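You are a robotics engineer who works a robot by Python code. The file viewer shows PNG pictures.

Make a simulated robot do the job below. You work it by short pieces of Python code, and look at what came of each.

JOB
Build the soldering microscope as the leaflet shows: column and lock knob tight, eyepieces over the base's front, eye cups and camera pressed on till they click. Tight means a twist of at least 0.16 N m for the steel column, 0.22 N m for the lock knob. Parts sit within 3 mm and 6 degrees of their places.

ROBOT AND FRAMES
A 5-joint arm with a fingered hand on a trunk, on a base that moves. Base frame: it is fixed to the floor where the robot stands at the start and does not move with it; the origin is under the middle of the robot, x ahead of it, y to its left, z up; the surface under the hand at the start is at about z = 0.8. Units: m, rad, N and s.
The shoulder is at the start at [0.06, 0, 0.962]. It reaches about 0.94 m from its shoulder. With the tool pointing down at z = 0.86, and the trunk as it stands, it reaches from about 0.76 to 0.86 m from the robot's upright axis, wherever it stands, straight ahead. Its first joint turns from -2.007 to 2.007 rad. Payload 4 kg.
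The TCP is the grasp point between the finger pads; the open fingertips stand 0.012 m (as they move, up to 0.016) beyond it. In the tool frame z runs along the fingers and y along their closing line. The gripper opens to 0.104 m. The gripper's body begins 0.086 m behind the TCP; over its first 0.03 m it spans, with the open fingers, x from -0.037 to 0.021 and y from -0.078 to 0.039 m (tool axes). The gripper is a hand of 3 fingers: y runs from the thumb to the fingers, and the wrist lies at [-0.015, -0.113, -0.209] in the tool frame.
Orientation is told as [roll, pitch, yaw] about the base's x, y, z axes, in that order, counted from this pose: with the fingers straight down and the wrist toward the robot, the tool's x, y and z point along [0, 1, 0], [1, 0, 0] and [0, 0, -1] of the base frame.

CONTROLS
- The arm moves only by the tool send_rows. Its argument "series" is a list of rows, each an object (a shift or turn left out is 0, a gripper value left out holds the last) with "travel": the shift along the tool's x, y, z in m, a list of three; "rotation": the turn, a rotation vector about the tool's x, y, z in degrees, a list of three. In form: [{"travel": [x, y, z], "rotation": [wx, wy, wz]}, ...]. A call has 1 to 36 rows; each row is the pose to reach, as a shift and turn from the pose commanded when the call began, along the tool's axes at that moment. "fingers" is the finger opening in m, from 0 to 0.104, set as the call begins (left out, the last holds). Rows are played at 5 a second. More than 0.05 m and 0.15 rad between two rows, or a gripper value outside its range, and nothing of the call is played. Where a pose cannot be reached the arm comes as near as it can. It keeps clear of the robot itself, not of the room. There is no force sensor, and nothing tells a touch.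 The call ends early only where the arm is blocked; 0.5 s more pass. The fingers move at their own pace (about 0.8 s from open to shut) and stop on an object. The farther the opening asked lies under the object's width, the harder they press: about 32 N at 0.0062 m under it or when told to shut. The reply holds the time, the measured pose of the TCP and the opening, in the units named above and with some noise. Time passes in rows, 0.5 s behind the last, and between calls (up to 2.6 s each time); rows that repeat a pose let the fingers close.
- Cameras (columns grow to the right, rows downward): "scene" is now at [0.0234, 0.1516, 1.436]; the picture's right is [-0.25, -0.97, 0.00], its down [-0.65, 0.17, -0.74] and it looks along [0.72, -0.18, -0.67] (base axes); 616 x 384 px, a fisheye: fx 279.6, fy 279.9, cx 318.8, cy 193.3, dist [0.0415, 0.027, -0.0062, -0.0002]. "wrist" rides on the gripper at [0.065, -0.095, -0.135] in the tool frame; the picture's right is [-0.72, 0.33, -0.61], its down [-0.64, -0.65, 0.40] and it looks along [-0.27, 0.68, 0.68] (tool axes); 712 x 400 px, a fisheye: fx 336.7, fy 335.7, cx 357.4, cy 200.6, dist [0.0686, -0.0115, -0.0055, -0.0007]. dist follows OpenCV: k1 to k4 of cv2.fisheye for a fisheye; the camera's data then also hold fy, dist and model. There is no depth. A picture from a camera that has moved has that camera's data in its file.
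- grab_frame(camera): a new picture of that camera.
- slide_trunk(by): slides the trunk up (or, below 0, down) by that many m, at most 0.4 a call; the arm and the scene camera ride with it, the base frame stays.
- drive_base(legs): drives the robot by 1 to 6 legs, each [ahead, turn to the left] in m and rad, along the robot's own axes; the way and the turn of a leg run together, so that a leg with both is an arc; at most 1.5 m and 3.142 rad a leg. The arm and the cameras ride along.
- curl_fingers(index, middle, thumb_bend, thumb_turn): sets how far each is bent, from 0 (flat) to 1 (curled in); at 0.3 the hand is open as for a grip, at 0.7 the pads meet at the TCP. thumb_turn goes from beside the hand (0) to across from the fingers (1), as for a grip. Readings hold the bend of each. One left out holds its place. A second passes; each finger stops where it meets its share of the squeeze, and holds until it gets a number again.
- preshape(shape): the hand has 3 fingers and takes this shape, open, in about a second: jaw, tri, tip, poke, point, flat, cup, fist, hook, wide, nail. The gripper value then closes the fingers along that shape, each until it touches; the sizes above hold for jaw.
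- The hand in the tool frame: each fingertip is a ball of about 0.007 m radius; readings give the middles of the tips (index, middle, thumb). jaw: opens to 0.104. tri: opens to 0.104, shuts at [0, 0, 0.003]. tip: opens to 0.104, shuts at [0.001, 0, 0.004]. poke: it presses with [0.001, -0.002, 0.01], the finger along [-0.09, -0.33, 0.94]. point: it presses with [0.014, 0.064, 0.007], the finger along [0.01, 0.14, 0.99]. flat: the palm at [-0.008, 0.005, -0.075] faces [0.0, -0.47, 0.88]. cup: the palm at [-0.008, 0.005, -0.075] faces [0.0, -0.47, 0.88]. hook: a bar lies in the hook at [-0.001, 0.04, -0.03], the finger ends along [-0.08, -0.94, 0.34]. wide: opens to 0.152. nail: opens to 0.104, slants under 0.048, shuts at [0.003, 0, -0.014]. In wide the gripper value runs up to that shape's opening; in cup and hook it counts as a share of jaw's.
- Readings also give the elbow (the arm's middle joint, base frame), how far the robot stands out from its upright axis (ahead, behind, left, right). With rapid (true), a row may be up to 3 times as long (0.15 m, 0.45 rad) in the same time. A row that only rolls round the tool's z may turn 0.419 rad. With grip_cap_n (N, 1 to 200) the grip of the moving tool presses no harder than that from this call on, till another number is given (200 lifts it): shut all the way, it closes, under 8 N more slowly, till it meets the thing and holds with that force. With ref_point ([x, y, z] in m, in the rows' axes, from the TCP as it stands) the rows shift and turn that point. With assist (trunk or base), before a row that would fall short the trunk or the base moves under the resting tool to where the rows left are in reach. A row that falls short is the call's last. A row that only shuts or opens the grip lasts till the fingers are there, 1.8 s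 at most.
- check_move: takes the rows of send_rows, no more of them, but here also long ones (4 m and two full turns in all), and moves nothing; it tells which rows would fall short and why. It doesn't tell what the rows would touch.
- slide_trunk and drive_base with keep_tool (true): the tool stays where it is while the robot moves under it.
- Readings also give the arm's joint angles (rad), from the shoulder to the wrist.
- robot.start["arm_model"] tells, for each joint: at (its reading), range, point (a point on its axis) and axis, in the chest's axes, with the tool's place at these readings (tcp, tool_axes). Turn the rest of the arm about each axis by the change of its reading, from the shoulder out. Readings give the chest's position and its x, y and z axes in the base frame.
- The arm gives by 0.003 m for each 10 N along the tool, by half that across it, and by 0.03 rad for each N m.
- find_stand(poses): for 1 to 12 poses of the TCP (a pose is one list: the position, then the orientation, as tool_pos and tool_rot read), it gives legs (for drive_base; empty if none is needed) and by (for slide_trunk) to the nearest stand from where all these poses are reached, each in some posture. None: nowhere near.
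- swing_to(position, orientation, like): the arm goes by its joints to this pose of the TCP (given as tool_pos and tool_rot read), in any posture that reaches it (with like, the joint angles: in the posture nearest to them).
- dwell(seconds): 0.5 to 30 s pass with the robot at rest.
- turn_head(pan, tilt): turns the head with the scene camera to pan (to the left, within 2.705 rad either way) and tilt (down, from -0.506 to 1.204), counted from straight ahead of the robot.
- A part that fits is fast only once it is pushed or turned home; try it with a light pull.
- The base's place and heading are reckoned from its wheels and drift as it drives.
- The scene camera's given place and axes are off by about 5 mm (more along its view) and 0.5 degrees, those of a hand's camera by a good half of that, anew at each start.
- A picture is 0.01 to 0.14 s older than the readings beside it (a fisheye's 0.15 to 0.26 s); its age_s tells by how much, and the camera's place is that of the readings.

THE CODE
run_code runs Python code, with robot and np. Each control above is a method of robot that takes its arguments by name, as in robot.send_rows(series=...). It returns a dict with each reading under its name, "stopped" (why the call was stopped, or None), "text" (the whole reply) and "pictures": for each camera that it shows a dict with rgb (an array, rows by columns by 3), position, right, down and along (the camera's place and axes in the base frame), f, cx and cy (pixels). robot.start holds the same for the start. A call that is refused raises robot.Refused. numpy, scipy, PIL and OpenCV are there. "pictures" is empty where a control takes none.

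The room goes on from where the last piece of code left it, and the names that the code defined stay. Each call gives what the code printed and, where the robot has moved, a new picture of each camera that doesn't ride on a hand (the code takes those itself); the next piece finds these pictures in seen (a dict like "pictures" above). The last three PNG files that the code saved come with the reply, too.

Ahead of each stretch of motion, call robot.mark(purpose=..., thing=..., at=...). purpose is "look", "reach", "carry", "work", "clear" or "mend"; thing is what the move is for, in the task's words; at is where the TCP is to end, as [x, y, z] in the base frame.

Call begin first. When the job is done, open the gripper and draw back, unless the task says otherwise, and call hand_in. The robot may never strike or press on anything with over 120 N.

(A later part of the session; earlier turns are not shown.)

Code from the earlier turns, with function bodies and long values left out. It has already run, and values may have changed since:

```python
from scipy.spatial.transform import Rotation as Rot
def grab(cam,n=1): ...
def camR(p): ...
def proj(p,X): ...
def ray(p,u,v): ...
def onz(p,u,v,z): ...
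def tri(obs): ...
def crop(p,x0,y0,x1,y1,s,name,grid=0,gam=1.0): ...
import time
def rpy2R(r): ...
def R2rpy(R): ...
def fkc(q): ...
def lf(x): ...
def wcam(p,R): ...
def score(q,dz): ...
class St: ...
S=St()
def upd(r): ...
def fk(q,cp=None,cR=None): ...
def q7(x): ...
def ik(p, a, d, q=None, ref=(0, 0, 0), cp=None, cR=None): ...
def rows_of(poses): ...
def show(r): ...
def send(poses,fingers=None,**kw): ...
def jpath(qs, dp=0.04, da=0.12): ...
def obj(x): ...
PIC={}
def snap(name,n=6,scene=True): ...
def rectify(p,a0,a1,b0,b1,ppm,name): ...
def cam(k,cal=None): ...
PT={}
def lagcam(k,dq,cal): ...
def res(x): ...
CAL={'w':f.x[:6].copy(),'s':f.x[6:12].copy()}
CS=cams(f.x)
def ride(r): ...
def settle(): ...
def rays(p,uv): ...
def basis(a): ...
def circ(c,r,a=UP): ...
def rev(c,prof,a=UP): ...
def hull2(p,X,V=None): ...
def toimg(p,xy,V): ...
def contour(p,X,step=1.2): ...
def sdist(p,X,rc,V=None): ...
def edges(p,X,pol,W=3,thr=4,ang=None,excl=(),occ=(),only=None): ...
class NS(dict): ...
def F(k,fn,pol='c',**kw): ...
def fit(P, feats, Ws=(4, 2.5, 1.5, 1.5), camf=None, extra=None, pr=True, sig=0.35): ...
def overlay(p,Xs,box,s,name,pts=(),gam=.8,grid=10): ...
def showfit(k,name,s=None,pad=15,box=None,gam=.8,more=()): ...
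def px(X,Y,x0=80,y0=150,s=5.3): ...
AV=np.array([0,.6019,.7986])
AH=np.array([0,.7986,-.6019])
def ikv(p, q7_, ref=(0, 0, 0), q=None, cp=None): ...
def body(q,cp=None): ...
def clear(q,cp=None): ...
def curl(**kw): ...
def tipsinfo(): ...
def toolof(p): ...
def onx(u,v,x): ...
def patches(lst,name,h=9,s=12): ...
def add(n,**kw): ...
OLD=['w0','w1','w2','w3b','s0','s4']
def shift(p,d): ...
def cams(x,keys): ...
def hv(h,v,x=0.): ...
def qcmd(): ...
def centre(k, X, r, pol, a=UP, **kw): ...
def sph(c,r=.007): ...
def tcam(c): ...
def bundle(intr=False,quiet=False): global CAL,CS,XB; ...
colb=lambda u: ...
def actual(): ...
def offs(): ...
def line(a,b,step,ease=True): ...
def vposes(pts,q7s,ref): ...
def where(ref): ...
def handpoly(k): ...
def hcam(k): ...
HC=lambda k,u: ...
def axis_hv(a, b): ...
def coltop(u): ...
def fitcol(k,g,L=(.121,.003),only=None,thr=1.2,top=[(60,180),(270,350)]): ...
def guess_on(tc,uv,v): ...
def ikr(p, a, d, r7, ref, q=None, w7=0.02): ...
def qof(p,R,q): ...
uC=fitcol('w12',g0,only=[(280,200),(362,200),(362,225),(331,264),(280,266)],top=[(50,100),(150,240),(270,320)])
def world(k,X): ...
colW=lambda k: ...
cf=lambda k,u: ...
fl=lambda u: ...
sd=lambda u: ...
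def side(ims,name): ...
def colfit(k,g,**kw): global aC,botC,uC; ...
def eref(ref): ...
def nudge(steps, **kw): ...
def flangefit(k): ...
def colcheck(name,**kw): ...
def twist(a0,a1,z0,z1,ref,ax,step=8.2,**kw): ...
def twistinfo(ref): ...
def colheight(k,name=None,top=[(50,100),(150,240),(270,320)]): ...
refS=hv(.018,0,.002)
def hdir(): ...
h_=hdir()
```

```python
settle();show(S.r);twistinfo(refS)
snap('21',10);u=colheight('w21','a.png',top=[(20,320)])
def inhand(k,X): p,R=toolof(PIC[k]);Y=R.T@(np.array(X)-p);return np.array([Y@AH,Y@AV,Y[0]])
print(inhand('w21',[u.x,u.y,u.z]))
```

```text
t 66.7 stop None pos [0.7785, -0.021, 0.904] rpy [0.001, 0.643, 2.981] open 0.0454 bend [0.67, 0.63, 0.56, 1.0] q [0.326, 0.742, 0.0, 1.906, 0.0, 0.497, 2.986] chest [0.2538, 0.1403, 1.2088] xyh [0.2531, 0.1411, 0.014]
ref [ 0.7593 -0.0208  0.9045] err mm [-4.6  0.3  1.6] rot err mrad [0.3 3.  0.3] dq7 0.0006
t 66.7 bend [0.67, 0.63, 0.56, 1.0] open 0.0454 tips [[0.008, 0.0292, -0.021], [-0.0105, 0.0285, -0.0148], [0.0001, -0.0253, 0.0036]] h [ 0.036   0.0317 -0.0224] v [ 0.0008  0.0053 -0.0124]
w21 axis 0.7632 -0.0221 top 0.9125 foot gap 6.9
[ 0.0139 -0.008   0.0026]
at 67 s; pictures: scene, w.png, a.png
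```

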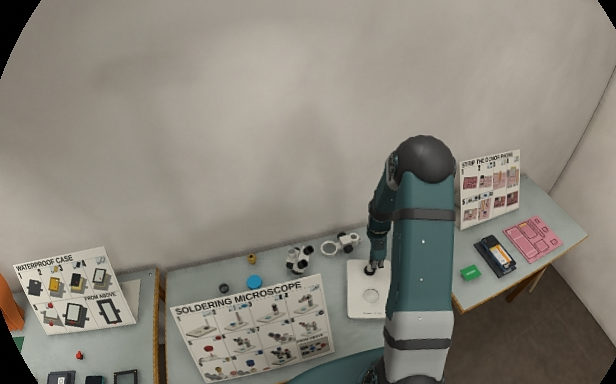

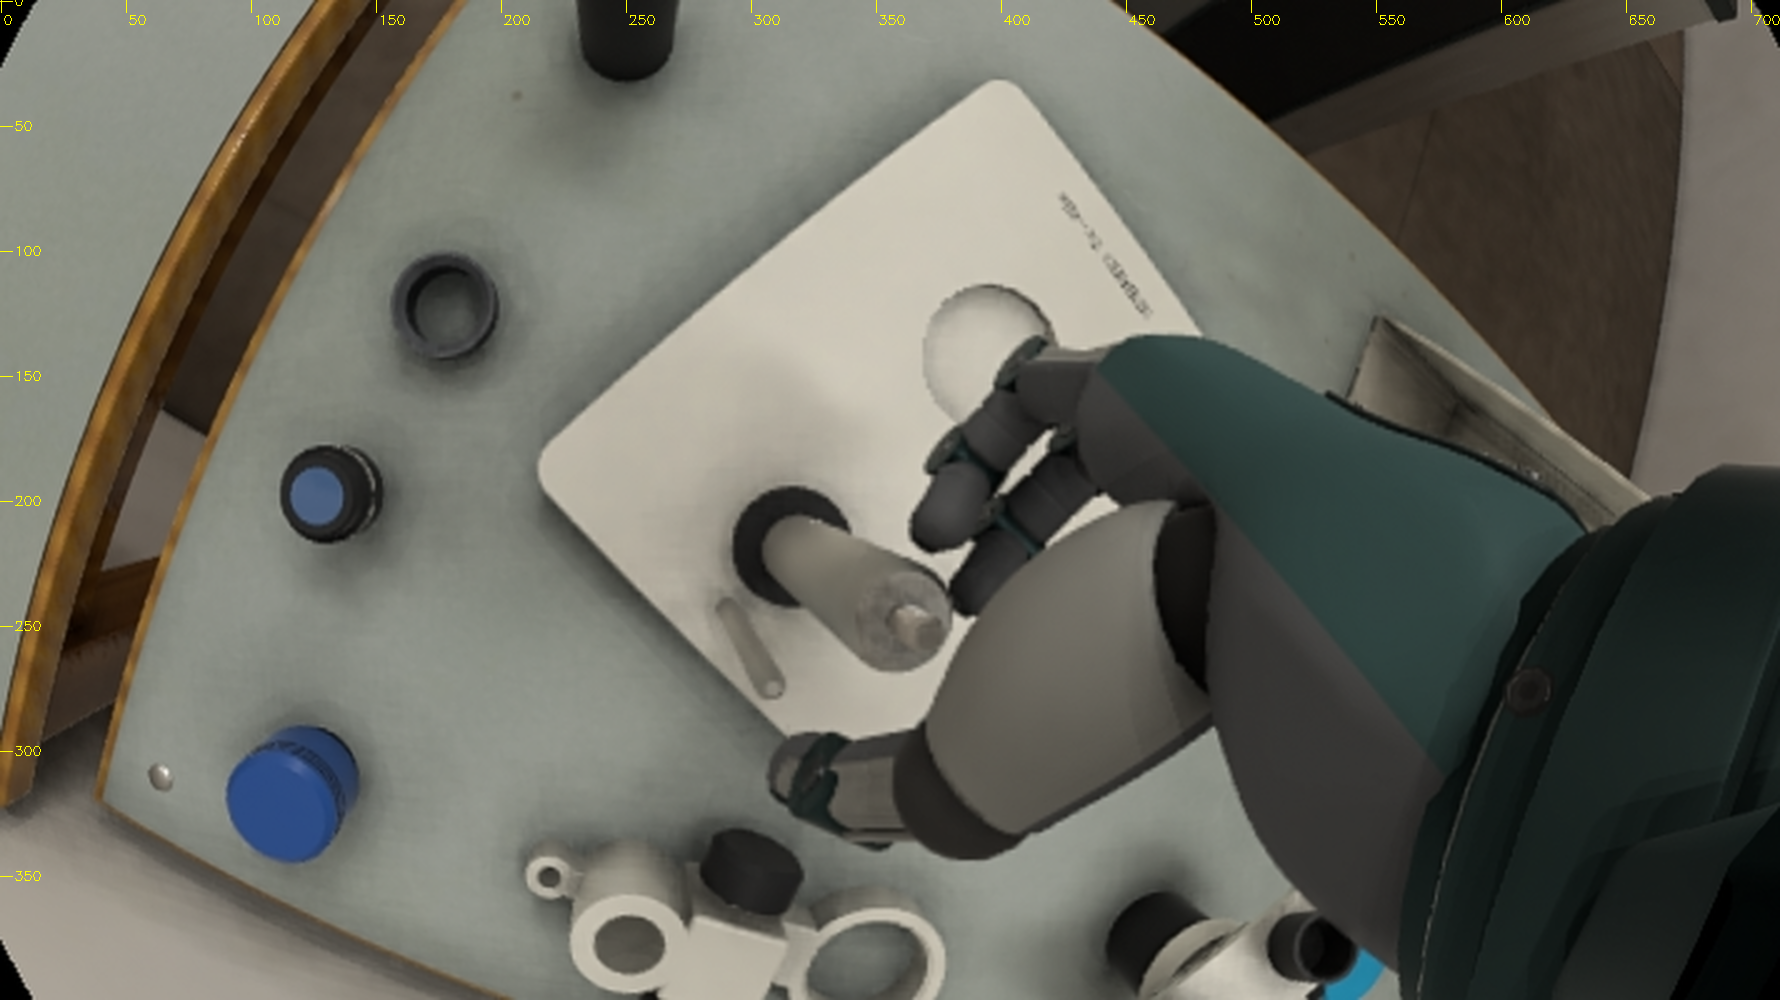

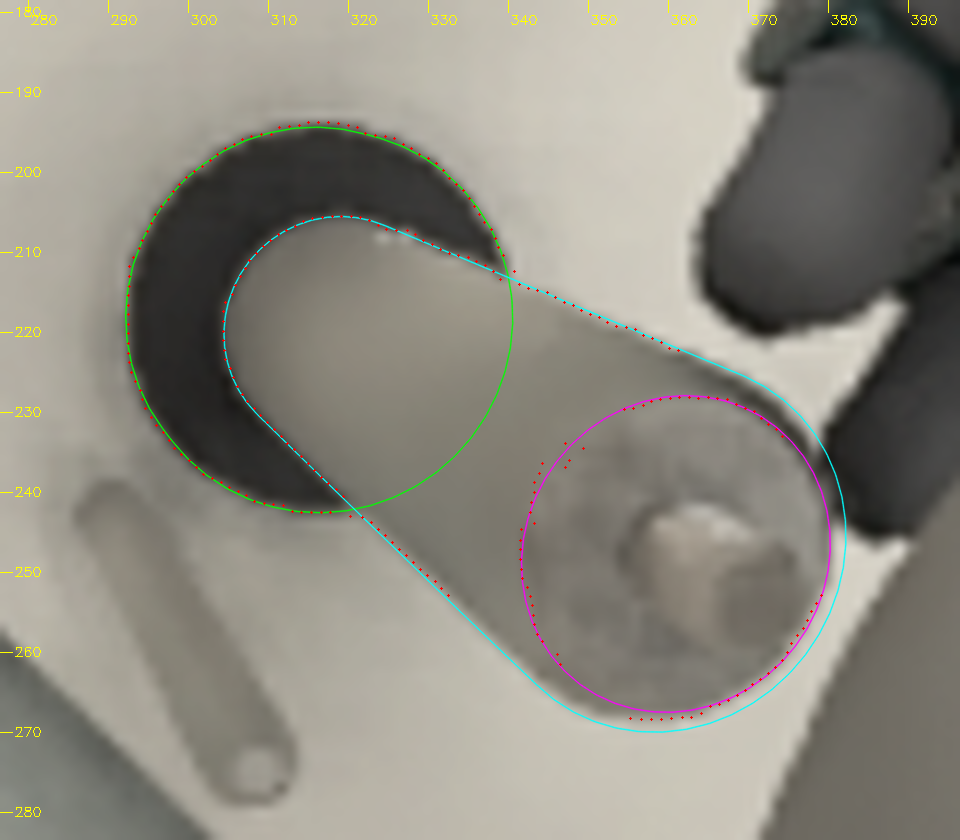

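```python
def vcentre(r,T=None,rf=.0075):
    T=np.array(S.r['fingertips'] if T is None else T);a=np.array([T[0,0],T[0]@AH]);b=np.array([T[1,0],T[1]@AH]);m=(a+b)/2;e=a-b;L=np.linalg.norm(e);n=np.array([e[1],-e[0]])/L
    c=m+n*np.sqrt((r+rf)**2-L*L/4);return c[1],c[0]
def rewind(ax,z,ref,a_from=171,a_to=-171,back=.007,lift=.003,**kw):
    n=int(np.ceil(abs(a_to-a_from)/19));s=np.linspace(0,1,n+1)[1:];s=s-np.sin(2*np.pi*s)/(2*np.pi)*.25
    A=np.r_[a_from,a_from+(a_to-a_from)*s,a_to,a_to];B=np.r_[.8,np.ones(n),.5,0];q=S.q.copy();P=[]
    for a,b in zip(A,B): q=ikv(np.r_[ax,z+lift*b],np.radians(a),ref-AH*back*b,q);P.append(fk(q))
    return send(P,rapid=True,**kw)
AX=np.array([.7660,-.0215]);hc,xc=vcentre(.0125);print(hc,xc);refS=hv(hc+.0005,0,xc)
z0=.904
rewind(AX,z0,refS,grip_cap_n=12);settle();twistinfo(refS)
snap('22',8);u=colheight('w22','a.png',top=[(20,320)]);print(inhand('w22',[u.x,u.y,u.z]))
```

```text
0.01666665634977915 0.002726983331371221
t 71.2 stop None pos [0.781, -0.0253, 0.9048] rpy [0.001, 0.642, 2.678] open 0.0462 bend [0.67, 0.63, 0.56, 1.0] q [0.314, 0.752, 0.0, 1.88, 0.0, 0.513, -2.981] chest [0.2539, 0.1402, 1.2088] xyh [0.2531, 0.1411, 0.014]
  err mm [-1.6  1.4  0.8] deg [ 0.05  0.21 -0.23]
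ref [ 0.7638 -0.0212  0.9058] err mm [-2.2  0.3  1.8] rot err mrad [ 0.5  3.4 -3.1] dq7 0.0055
t 71.7 bend [0.67, 0.63, 0.56, 1.0] open 0.0462 tips [[0.008, 0.0292, -0.021], [-0.0105, 0.0285, -0.0148], [0.0002, -0.0257, 0.0027]] h [ 0.036   0.0317 -0.0221] v [ 0.0008  0.0053 -0.0133]
w22 axis 0.7652 -0.0217 top 0.9127 foot gap 6.8
[ 0.0157 -0.0069  0.0026]
at 72 s; pictures: scene, w.png, a.png
```

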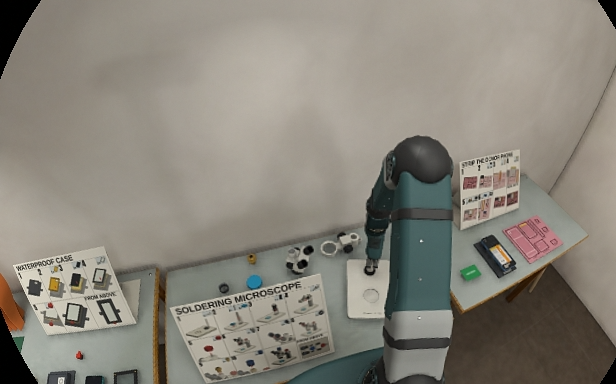

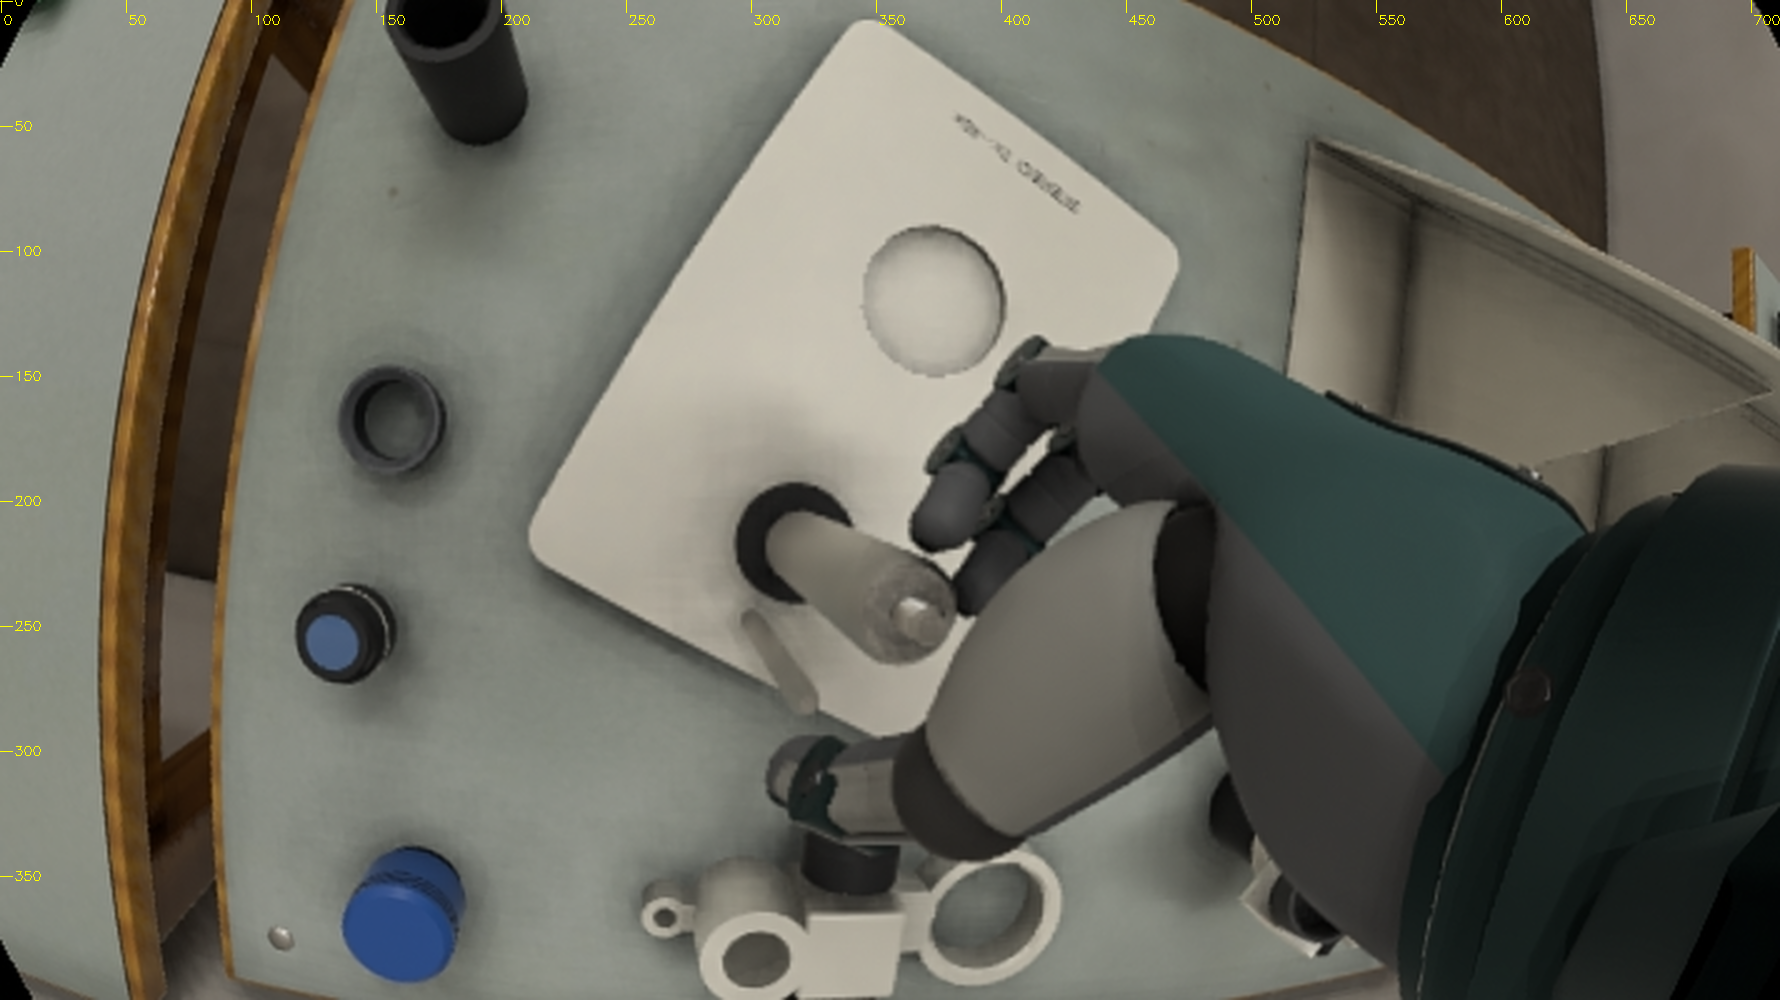

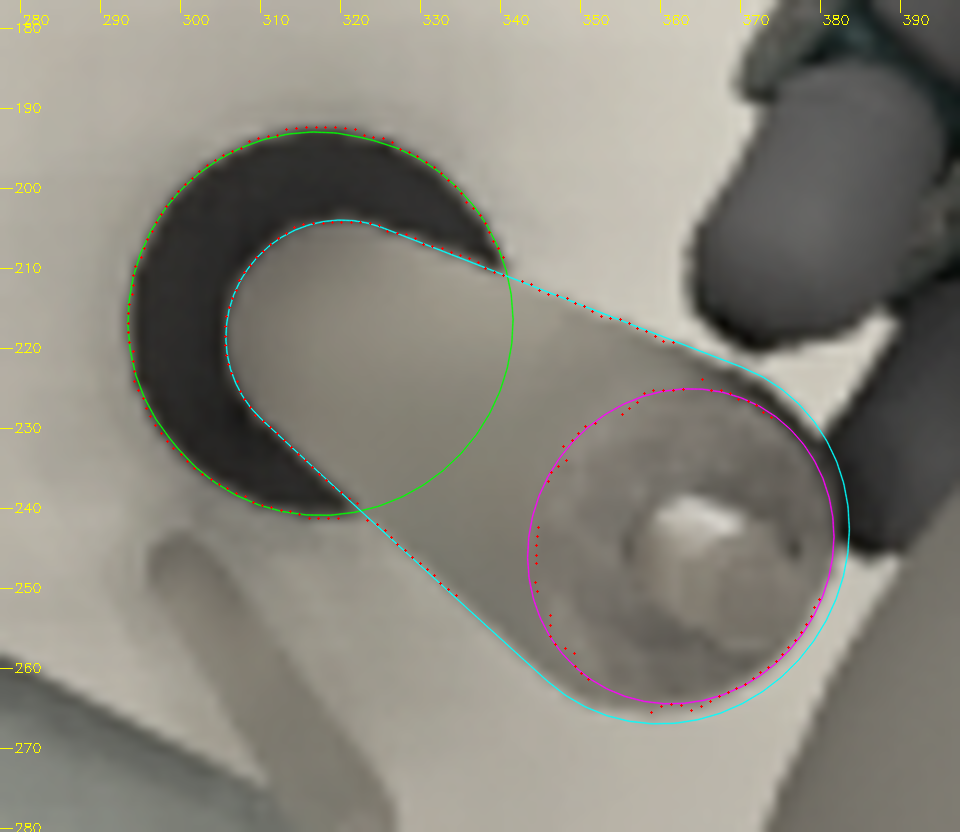

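```python
curl(thumb_bend=.9);twistinfo(refS)
hc,xc=vcentre(.0125);print(hc,xc);refS=hv(hc+.0005,0,.0025)
twist(-171,0,z0-.001,z0-.0017,refS,AX);twistinfo(refS)
T=np.array(S.r['fingertips'])
if T[2,0]>-.001:
    twist(0,171,z0-.0017,z0-.0024,refS,AX);settle();twistinfo(refS)
snap('23',8);u=colheight('w23','a.png');print(inhand('w23',[u.x,u.y,u.z]))
```

```text
t 73.0 None bend [0.66, 0.62, 0.65, 1.0] open 0.022 tips [[0.0083, 0.0315, -0.0227], [-0.0113, 0.0303, -0.0148], [0.0021, -0.0013, -0.0034]] h [0.0388 0.0331 0.001 ] v [ 0.0008  0.0064 -0.0035]
ref [ 0.7656 -0.0219  0.9057] err mm [-0.4 -0.4  1.7] rot err mrad [-0.2  0.4 -1.9] dq7 0.0057
t 73.0 bend [0.66, 0.62, 0.65, 1.0] open 0.022 tips [[0.0083, 0.0315, -0.0227], [-0.0113, 0.0303, -0.0148], [0.0021, -0.0013, -0.0034]] h [0.0388 0.0331 0.001 ] v [ 0.0008  0.0064 -0.0035]
0.01945074087718858 0.0033130794617133716
t 77.6 stop None pos [0.7471, -0.0176, 0.9054] rpy [0.001, 0.638, -0.382] open 0.0219 bend [0.64, 0.62, 0.64, 1.0] q [0.394, 0.805, 0.0, 1.761, 0.0, 0.567, -0.002] chest [0.2535, 0.1403, 1.2088] xyh [0.2531, 0.1411, 0.014]
  err mm [ 0.5 -1.2  3.1] deg [-0.13 -0.44 -0.03]
ref [ 0.7662 -0.0227  0.9051] err mm [ 0.2 -1.2  2.8] rot err mrad [-3.  -8.6  0.2] dq7 -0.0025
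t 77.6 bend [0.64, 0.62, 0.64, 1.0] open 0.0219 tips [[0.0081, 0.0323, -0.0232], [-0.0113, 0.0303, -0.0148], [0.0037, 0.0001, -0.0042]] h [0.0398 0.0331 0.0026] v [ 0.0009  0.0064 -0.0033]
t 82.2 stop None pos [0.7845, -0.0201, 0.906] rpy [0.0, 0.646, 2.991] open 0.0219 bend [0.65, 0.62, 0.64, 1.0] q [0.325, 0.749, 0.0, 1.894, 0.0, 0.497, 2.981] chest [0.2536, 0.1407, 1.2088] xyh [0.2531, 0.1411, 0.014]
  err mm [-1.6  2.1  4.4] deg [-0.01 -0.01  0.37]
ref [ 0.7641 -0.0201  0.9049] err mm [-1.9  1.4  3.3] rot err mrad [0.4 2.1 2.1] dq7 0.0024
t 82.7 bend [0.65, 0.62, 0.64, 1.0] open 0.0219 tips [[0.0083, 0.0325, -0.0215], [-0.0113, 0.0303, -0.0148], [0.0037, 0.0001, -0.0042]] h [0.0389 0.0331 0.0026] v [ 0.0024  0.0064 -0.0033]
w23 axis 0.7653 -0.0215 top 0.9115 foot gap 6.6
[ 0.0185 -0.0066  0.0036]
at 83 s; pictures: scene, w.png, a.png
```

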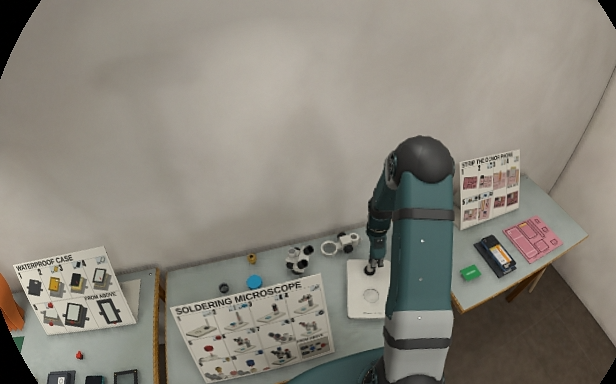

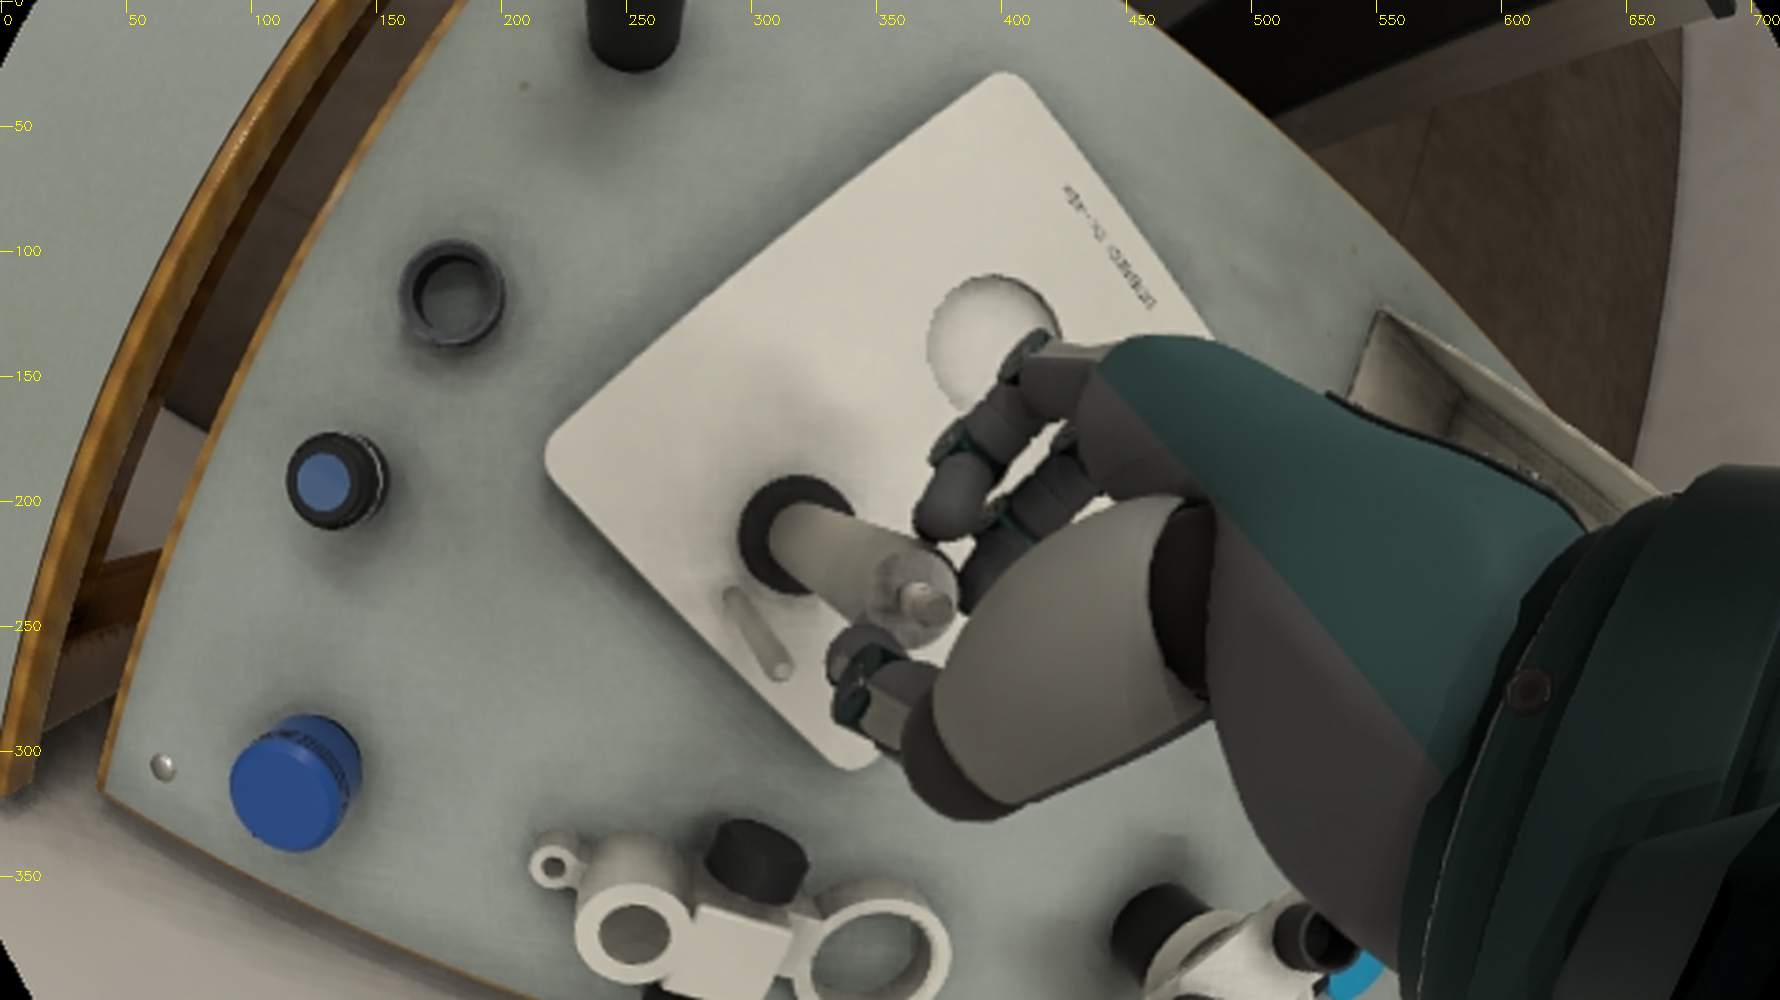

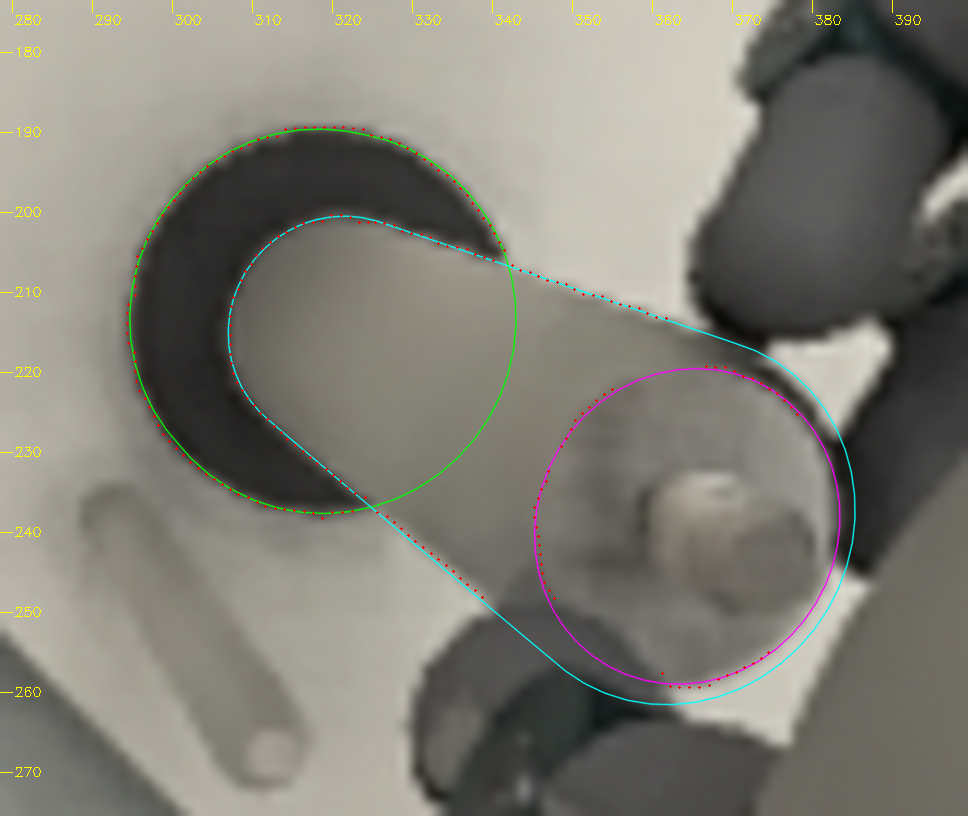

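```python
def rrect(c,ang,Lx,Ly,rc,z):
    t=np.linspace(0,np.pi/2,8);P=np.vstack([np.c_[sx*(Lx/2-rc+rc*np.cos(t)),sy*(Ly/2-rc+rc*np.sin(t))] for sx in(1,-1) for sy in(1,-1)])
    P=P@Rot.from_euler('z',ang).as_matrix()[:2,:2].T+c;return np.c_[P,np.full(len(P),z)]
HAND=[(325,250),(345,225),(355,195),(365,170),(395,130),(445,125),(712,125),(712,400),(440,400),(440,320),(360,335),(325,290)]
HANDO=[(300,290),(345,225),(355,195),(365,170),(395,130),(445,125),(712,125),(712,400),(440,400),(440,345),(360,350),(300,335)]
def dcam(k,u):
    p=cam(k) if k not in OLD else CS[k]
    if k+'x' not in u: return p
    p=dict(p);M=Rot.from_rotvec([u[k+'a'],u[k+'b'],u[k+'c']]).as_matrix()@camR(p);p.update(position=p['position']+[u[k+'x'],u[k+'y'],u[k+'z']],right=M[:,0],down=M[:,1],along=M[:,2]);return p
def dpar(k,sp=.001,sr=.002): return {**{k+a:(0,sp) for a in'xyz'},**{k+a:(0,sr) for a in'abc'}}
PIC['w23']['rgb']=grab('wrist',30)['rgb']
ks=['w12','w13','w17','w18','w19','w21','w22','w23'];P={}
for k in ks:P.update(dpar(k))
P.update(x=(.7655,.003),y=(-.022,.003),ang=(-.275,.02),off=(-.083,.01),Lx=(.245,.01),Ly=(.17,.01),rc=(.012,.003),zb=(.7775,.002),rf=(.0213,.001),zf=(.785,.003),zs=(.802,.003),rs=(.0045,.001),ch=(.001,.001),
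  ex=(PT['ep1'][0],.003),ey=(PT['ep1'][1],.003),ez=(PT['ep1'][2],.003),er=(.009,.001),cx=(PT['collar'][0],.003),cy=(PT['collar'][1],.003),cz=(PT['collar'][2],.003),cr=(.0127,.001),rx=(PT['ring'][0],.003),ry=(PT['ring'][1],.003),rz=(PT['ring'][2],.003),rr=(.0343,.002),L=(.12,.003))
plate=lambda u:rrect(np.array([u.x,u.y])+u.off*np.array([np.cos(u.ang),np.sin(u.ang)]),u.ang,u.Lx,u.Ly,u.rc,u.zb)
flg=lambda u:rev([u.x,u.y,0],[(u.zb,u.rf),(u.zf-u.ch,u.rf),(u.zf,u.rf-u.ch)]);sd=lambda u:rev([u.x,u.y,0],[(u.zf,u.rs),(u.zs,u.rs)])
ft=[]
for k in ks:
    H=[HANDO if k in('w21','w22') else HAND];ex=H+([[(283,230),(370,205),(370,268),(283,268)]] if k in('w12','w13') else [[(300,200),(370,200),(370,280),(300,280)]])
    ft+=[F(k,plate,'b',excl=H+[[(300,260),(340,260),(340,295),(300,295)]],thr=6),F(k,flg,'d',excl=ex,thr=8),F(k,lambda u:circ([u.ex,u.ey,u.ez],u.er),[-.3,0,1]),F(k,lambda u:circ([u.rx,u.ry,u.rz],u.rr),'b',thr=12)]
    if k not in('w18','w13'):ft.append(F(k,lambda u:circ([u.cx,u.cy,u.cz],u.cr),'d'))
    if k not in('w12','w13'):
        P['top'+k]=(.912,.005)
        ft+=[F(k,lambda u,k=k:circ([u.x,u.y,u['top'+k]],.0106),'c',ang=[(50,100),(150,240),(270,320)],thr=1.2),F(k,lambda u,k=k:rev([u.x,u.y,u['top'+k]],[(-.002,.0125),(-u.L+.001,.0125)]),'c',thr=1.2,only=[(270,190),(362,190),(362,225),(331,256),(270,262)])]
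ft+=[F('w12',sd,'b')]
for k in('w1','w2'):P.update(dpar(k,.002,.004));ft+=[F(k,flg,'d',occ=[sd]),F(k,sd,'b'),F(k,plate,'b',thr=6),F(k,lambda u:circ([u.cx,u.cy,u.cz],u.cr),'d'),F(k,lambda u:circ([u.rx,u.ry,u.rz],u.rr),'b',thr=12)]
t0=time.time();uB=fit(P,ft,Ws=(5,2.5,1.5),camf=dcam,pr=False);print(time.time()-t0)
print({n:round(v,4) for n,v in uB.items() if n[0]!='w'});showfit('w23','a.png',3.5,box=(100,10,500,400));showfit('w2','b.png',12,box=(200,305,260,355));
```

```text
277.53614687919617
{'x': np.float64(0.765), 'y': np.float64(-0.0216), 'ang': np.float64(-0.283), 'off': np.float64(-0.0701), 'Lx': np.float64(0.2403), 'Ly': np.float64(0.1702), 'rc': np.float64(0.0125), 'zb': np.float64(0.7789), 'rf': np.float64(0.0217), 'zf': np.float64(0.7863), 'zs': np.float64(0.8019), 'rs': np.float64(0.0045), 'ch': np.float64(0.0021), 'ex': np.float64(0.8291), 'ey': np.float64(-0.1676), 'ez': np.float64(0.8063), 'er': np.float64(0.009), 'cx': np.float64(0.9174), 'cy': np.float64(-0.0057), 'cz': np.float64(0.806), 'cr': np.float64(0.0126), 'rx': np.float64(0.9063), 'ry': np.float64(0.0988), 'rz': np.float64(0.7808), 'rr': np.float64(0.0341), 'L': np.float64(0.1214), 'topw17': np.float64(0.9125), 'topw18': np.float64(0.9122), 'topw19': np.float64(0.9116), 'topw21': np.float64(0.9117), 'topw22': np.float64(0.9127), 'topw23': np.float64(0.9106)}
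at 83 s; pictures: a.png, b.png
```

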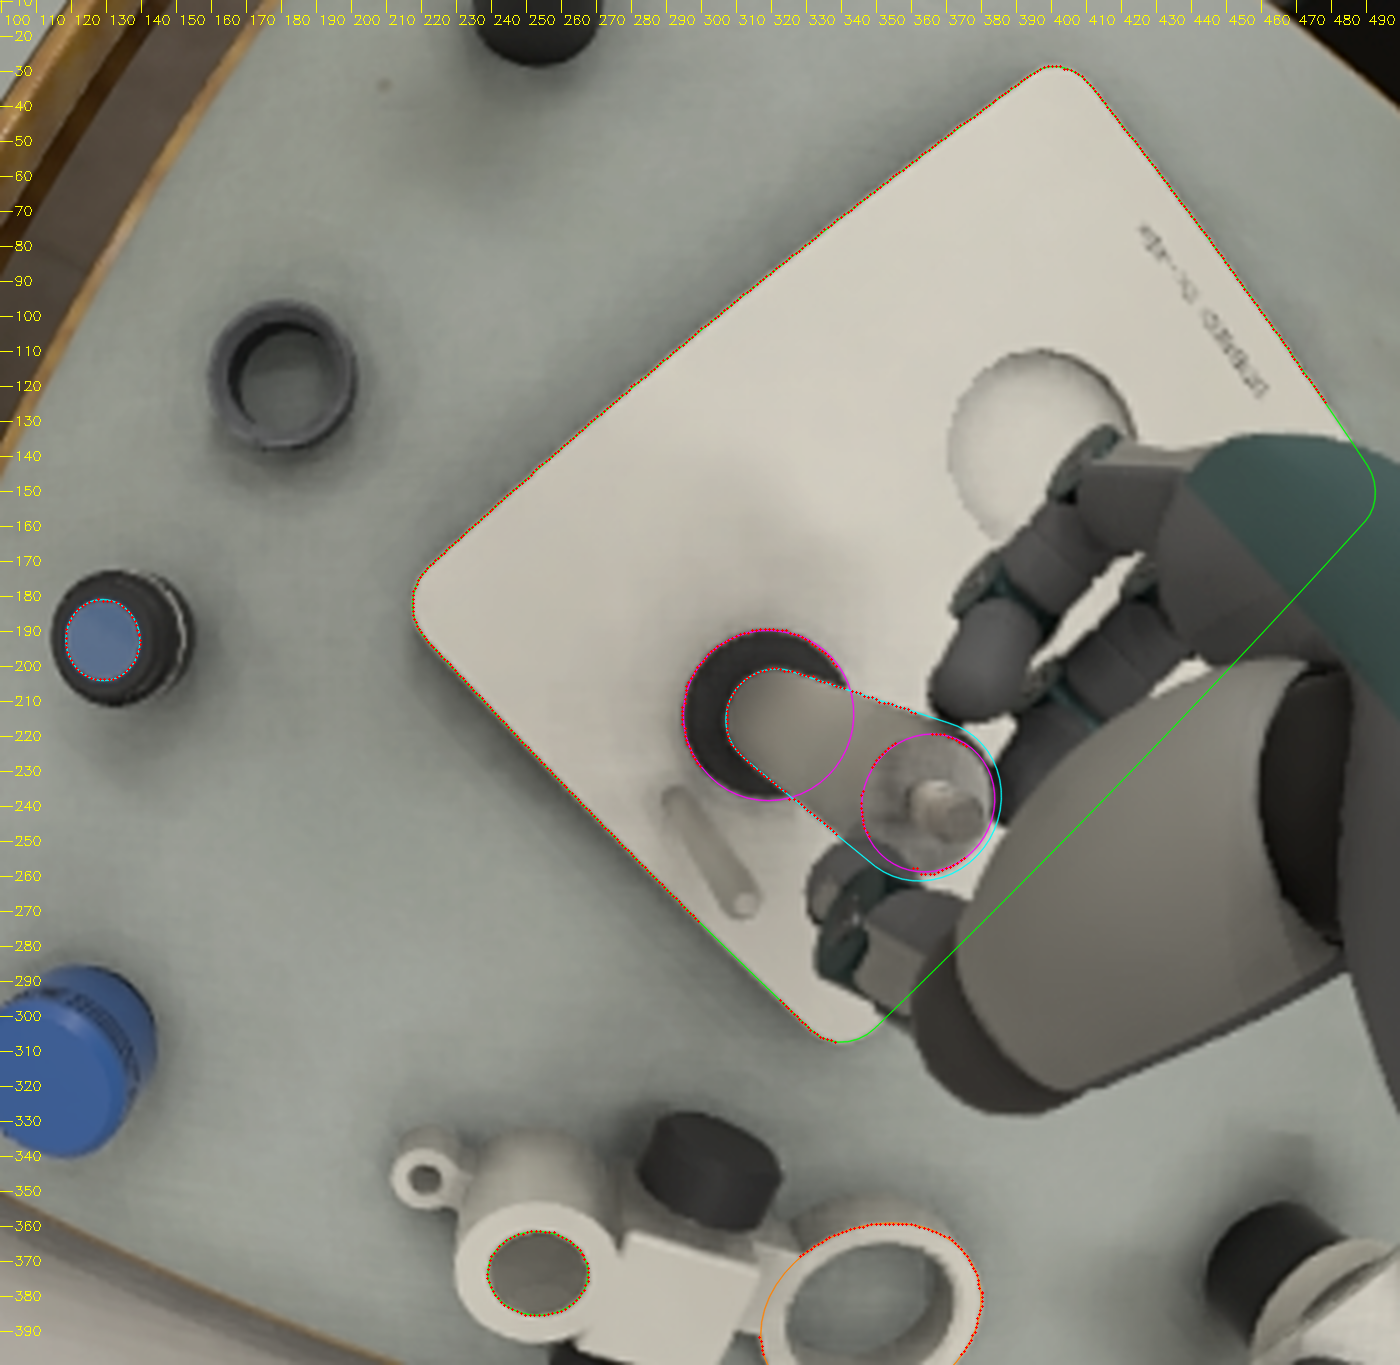

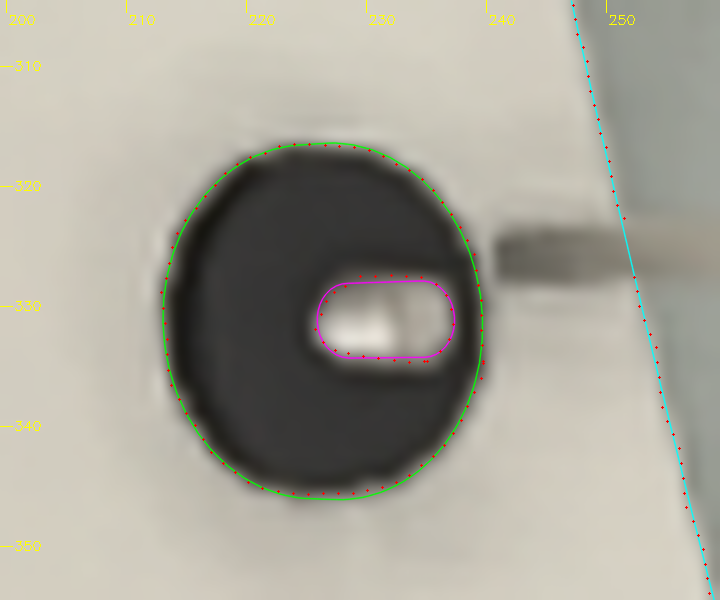

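```python
ZF=.7865;ZB=.7789;BANG=-.283;STUD=np.array([.765,-.0216,.802])
TC=tcam(CAL['w'])
crop(PIC['w22'],350,120,450,260,8,'a.png',10,gam=.6)
for n,a in dict(DIPcap=(375,182,.015),PIPcap=(408,145,.015),DIP=(388,187,.008),PIP=(414,162,.008),mDIP=(407,212,-.0105),mDIPcap=(395,207,-.0035)).items():print(n,onx(*a))
```

```text
DIPcap (array([ 0.015 ,  0.0438, -0.0223]), np.float64(0.0484), np.float64(0.0085))
PIPcap (array([ 0.015 ,  0.0642, -0.0427]), np.float64(0.077), np.float64(0.0045))
DIP (array([ 0.008 ,  0.0439, -0.0261]), np.float64(0.0507), np.float64(0.0056))
PIP (array([ 0.008 ,  0.0542, -0.0438]), np.float64(0.0697), np.float64(-0.0023))
mDIP (array([-0.0105,  0.0407, -0.0248]), np.float64(0.0474), np.float64(0.0047))
mDIPcap (array([-0.0035,  0.0402, -0.0217]), np.float64(0.0452), np.float64(0.0069))
at 83 s; pictures: a.png
```

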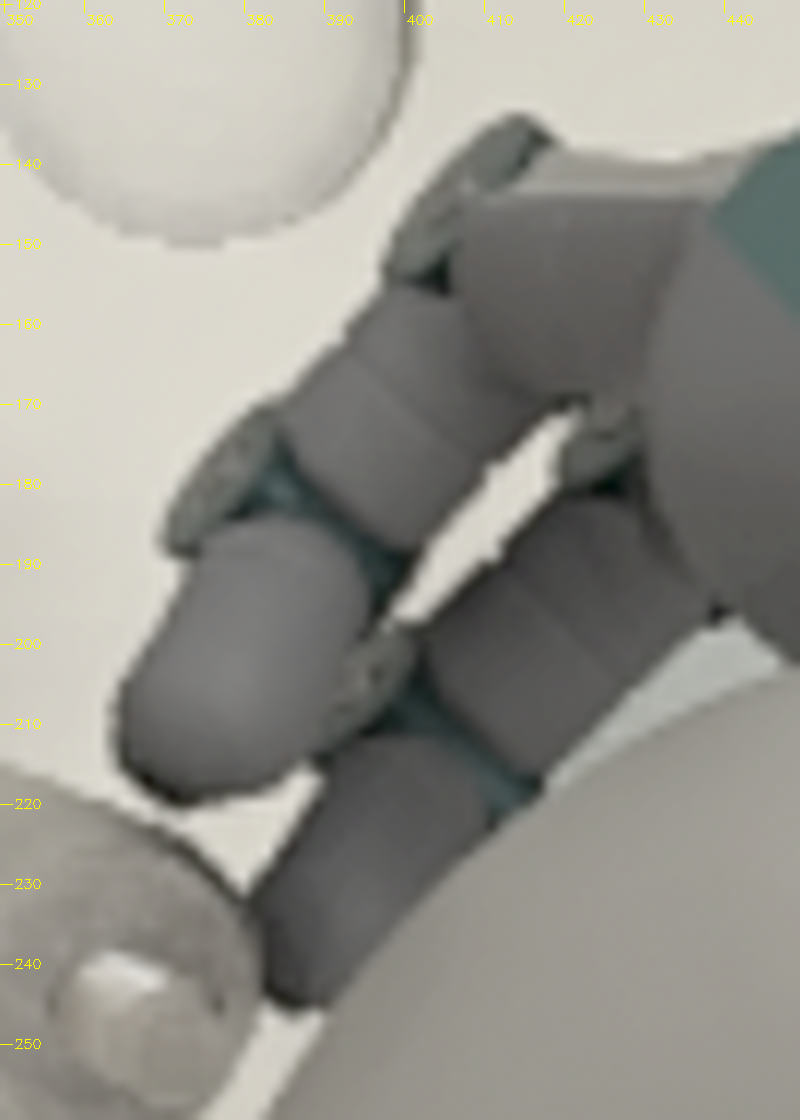

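```python
def locate(k,hand=HAND,top=True,name=None,extra_excl=()):
    # camera pose from the fixed landmarks, and the column's top
    P={n:(v,0) for n,v in uB.items() if n[0]!='w' and not n.startswith('top')};P.update(dpar(k));P['top']=(.910,.005)
    ft=[F(k,plate,'b',excl=[hand,[(300,260),(340,260),(340,295),(300,295)]],thr=6),F(k,flg,'d',excl=[hand,[(300,200),(370,200),(370,280),(300,280)]],thr=8),F(k,lambda u:circ([u.ex,u.ey,u.ez],u.er),[-.3,0,1]),F(k,lambda u:circ([u.rx,u.ry,u.rz],u.rr),'b',thr=12),F(k,lambda u:circ([u.cx,u.cy,u.cz],u.cr),'d'),
     F(k,lambda u:circ([u.x,u.y,u.top],.0106),'c',ang=[(50,100),(150,240),(270,320)],thr=1.2),F(k,lambda u:rev([u.x,u.y,u.top],[(-.002,.0125),(-u.L+.001,.0125)]),'c',thr=1.2,only=[(270,190),(362,190),(362,225),(331,256),(270,262)])]
    u=fit(P,ft,Ws=(5,2.5,1.5),camf=dcam,pr=False);print(k,'top %.4f'%u.top,'cam shift',np.round([u[k+a]*1e3 for a in'xyzabc'],1))
    if name: showfit(k,name,8,box=(285,175,400,295))
    return u
def cycle(ztop,name,cap=12,mid=True):
    global refS
    curl(thumb_bend=.58)
    hc,xc=vcentre(.0125);refS=hv(hc+.001,0,min(xc,.003));z0=ztop-.0068-.0018
    rewind(AX,z0,refS,grip_cap_n=cap);twistinfo(refS)
    curl(thumb_bend=.95);hc,xc=vcentre(.0125);refS=hv(hc-.0003,0,min(xc,.003))
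    twist(-171,0,z0-.0003,z0-.0009,refS,AX);twistinfo(refS)
    twist(0,171,z0-.0009,z0-.0015,refS,AX);settle();twistinfo(refS)
    snap(name,20);return locate('w'+name,name='a.png')
u=cycle(.9110,'24')
```

```text
t 83.7 None bend [0.65, 0.62, 0.59, 1.0] open 0.0311 tips [[0.0088, 0.0325, -0.0233], [-0.0113, 0.0303, -0.0148], [0.0028, -0.0098, -0.0033]] h [ 0.04    0.0331 -0.0058] v [ 0.001   0.0064 -0.0085]
t 88.4 stop None pos [0.7834, -0.0276, 0.9041] rpy [0.002, 0.64, 2.679] open 0.0475 bend [0.65, 0.62, 0.57, 1.0] q [0.314, 0.763, 0.0, 1.864, 0.0, 0.52, -2.981] chest [0.2537, 0.1405, 1.2088] xyh [0.2531, 0.1411, 0.014]
  err mm [-3.2  0.8  1.7] deg [ 0.06  0.34 -0.16]
ref [ 0.763  -0.0196  0.9031] err mm [-3.   1.9  0.7] rot err mrad [2.  5.9 0. ] dq7 0.0038
t 88.4 bend [0.65, 0.62, 0.57, 1.0] open 0.0475 tips [[0.0088, 0.0325, -0.0233], [-0.0113, 0.0303, -0.0148], [-0.0002, -0.0249, 0.0029]] h [ 0.04    0.0331 -0.0216] v [ 0.001   0.0064 -0.0127]
t 89.6 None bend [0.62, 0.61, 0.82, 1.0] open 0.0222 tips [[0.0079, 0.0339, -0.0233], [-0.0115, 0.0313, -0.0148], [0.0032, 0.0011, -0.0037]] h [0.0411 0.0339 0.0031] v [ 0.0018  0.007  -0.0023]
t 94.5 stop None pos [0.7437, -0.016, 0.9028] rpy [0.001, 0.645, -0.386] open 0.0221 bend [0.61, 0.61, 0.81, 1.0] q [0.394, 0.805, 0.0, 1.766, 0.0, 0.571, 0.003] chest [0.2535, 0.14, 1.2088] xyh [0.2531, 0.1411, 0.014]
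  err mm [-1.6  0.4  1.3] deg [ 0.02 -0.06 -0.19]
ref [ 0.7645 -0.0225  0.904 ] err mm [-1.5 -1.   2.5] rot err mrad [-0.1 -1.6 -0.3] dq7 0.0018
t 94.5 bend [0.61, 0.61, 0.81, 1.0] open 0.0221 tips [[0.0084, 0.0349, -0.0234], [-0.0133, 0.0302, -0.0149], [0.0026, 0.0039, -0.0047]] h [0.042  0.0331 0.0059] v [ 0.0023  0.0063 -0.0014]
t 99.0 stop None pos [0.7879, -0.0211, 0.9025] rpy [0.0, 0.644, 2.985] open 0.0219 bend [0.62, 0.63, 0.81, 1.0] q [0.323, 0.756, 0.0, 1.881, 0.0, 0.506, 2.986] chest [0.2542, 0.1406, 1.2089] xyh [0.2531, 0.1411, 0.014]
  err mm [0.5 0.7 1.6] deg [ 0.01  0.1  -0.09]
ref [ 0.7646 -0.0203  0.9036] err mm [-1.4  1.2  2.7] rot err mrad [ 1.9  2.5 -1.2] dq7 0.0051
t 99.5 bend [0.62, 0.63, 0.81, 1.0] open 0.0219 tips [[0.0089, 0.0336, -0.0222], [-0.0131, 0.0288, -0.0148], [0.0034, 0.0018, -0.0049]] h [0.0402 0.0319 0.0044] v [ 0.0025  0.0055 -0.0028]
w24 top 0.9088 cam shift [ 0.6 -0.2 -0.4 -2.6 -0.2  0. ]
at 99 s; pictures: scene, w.png, a.png
```

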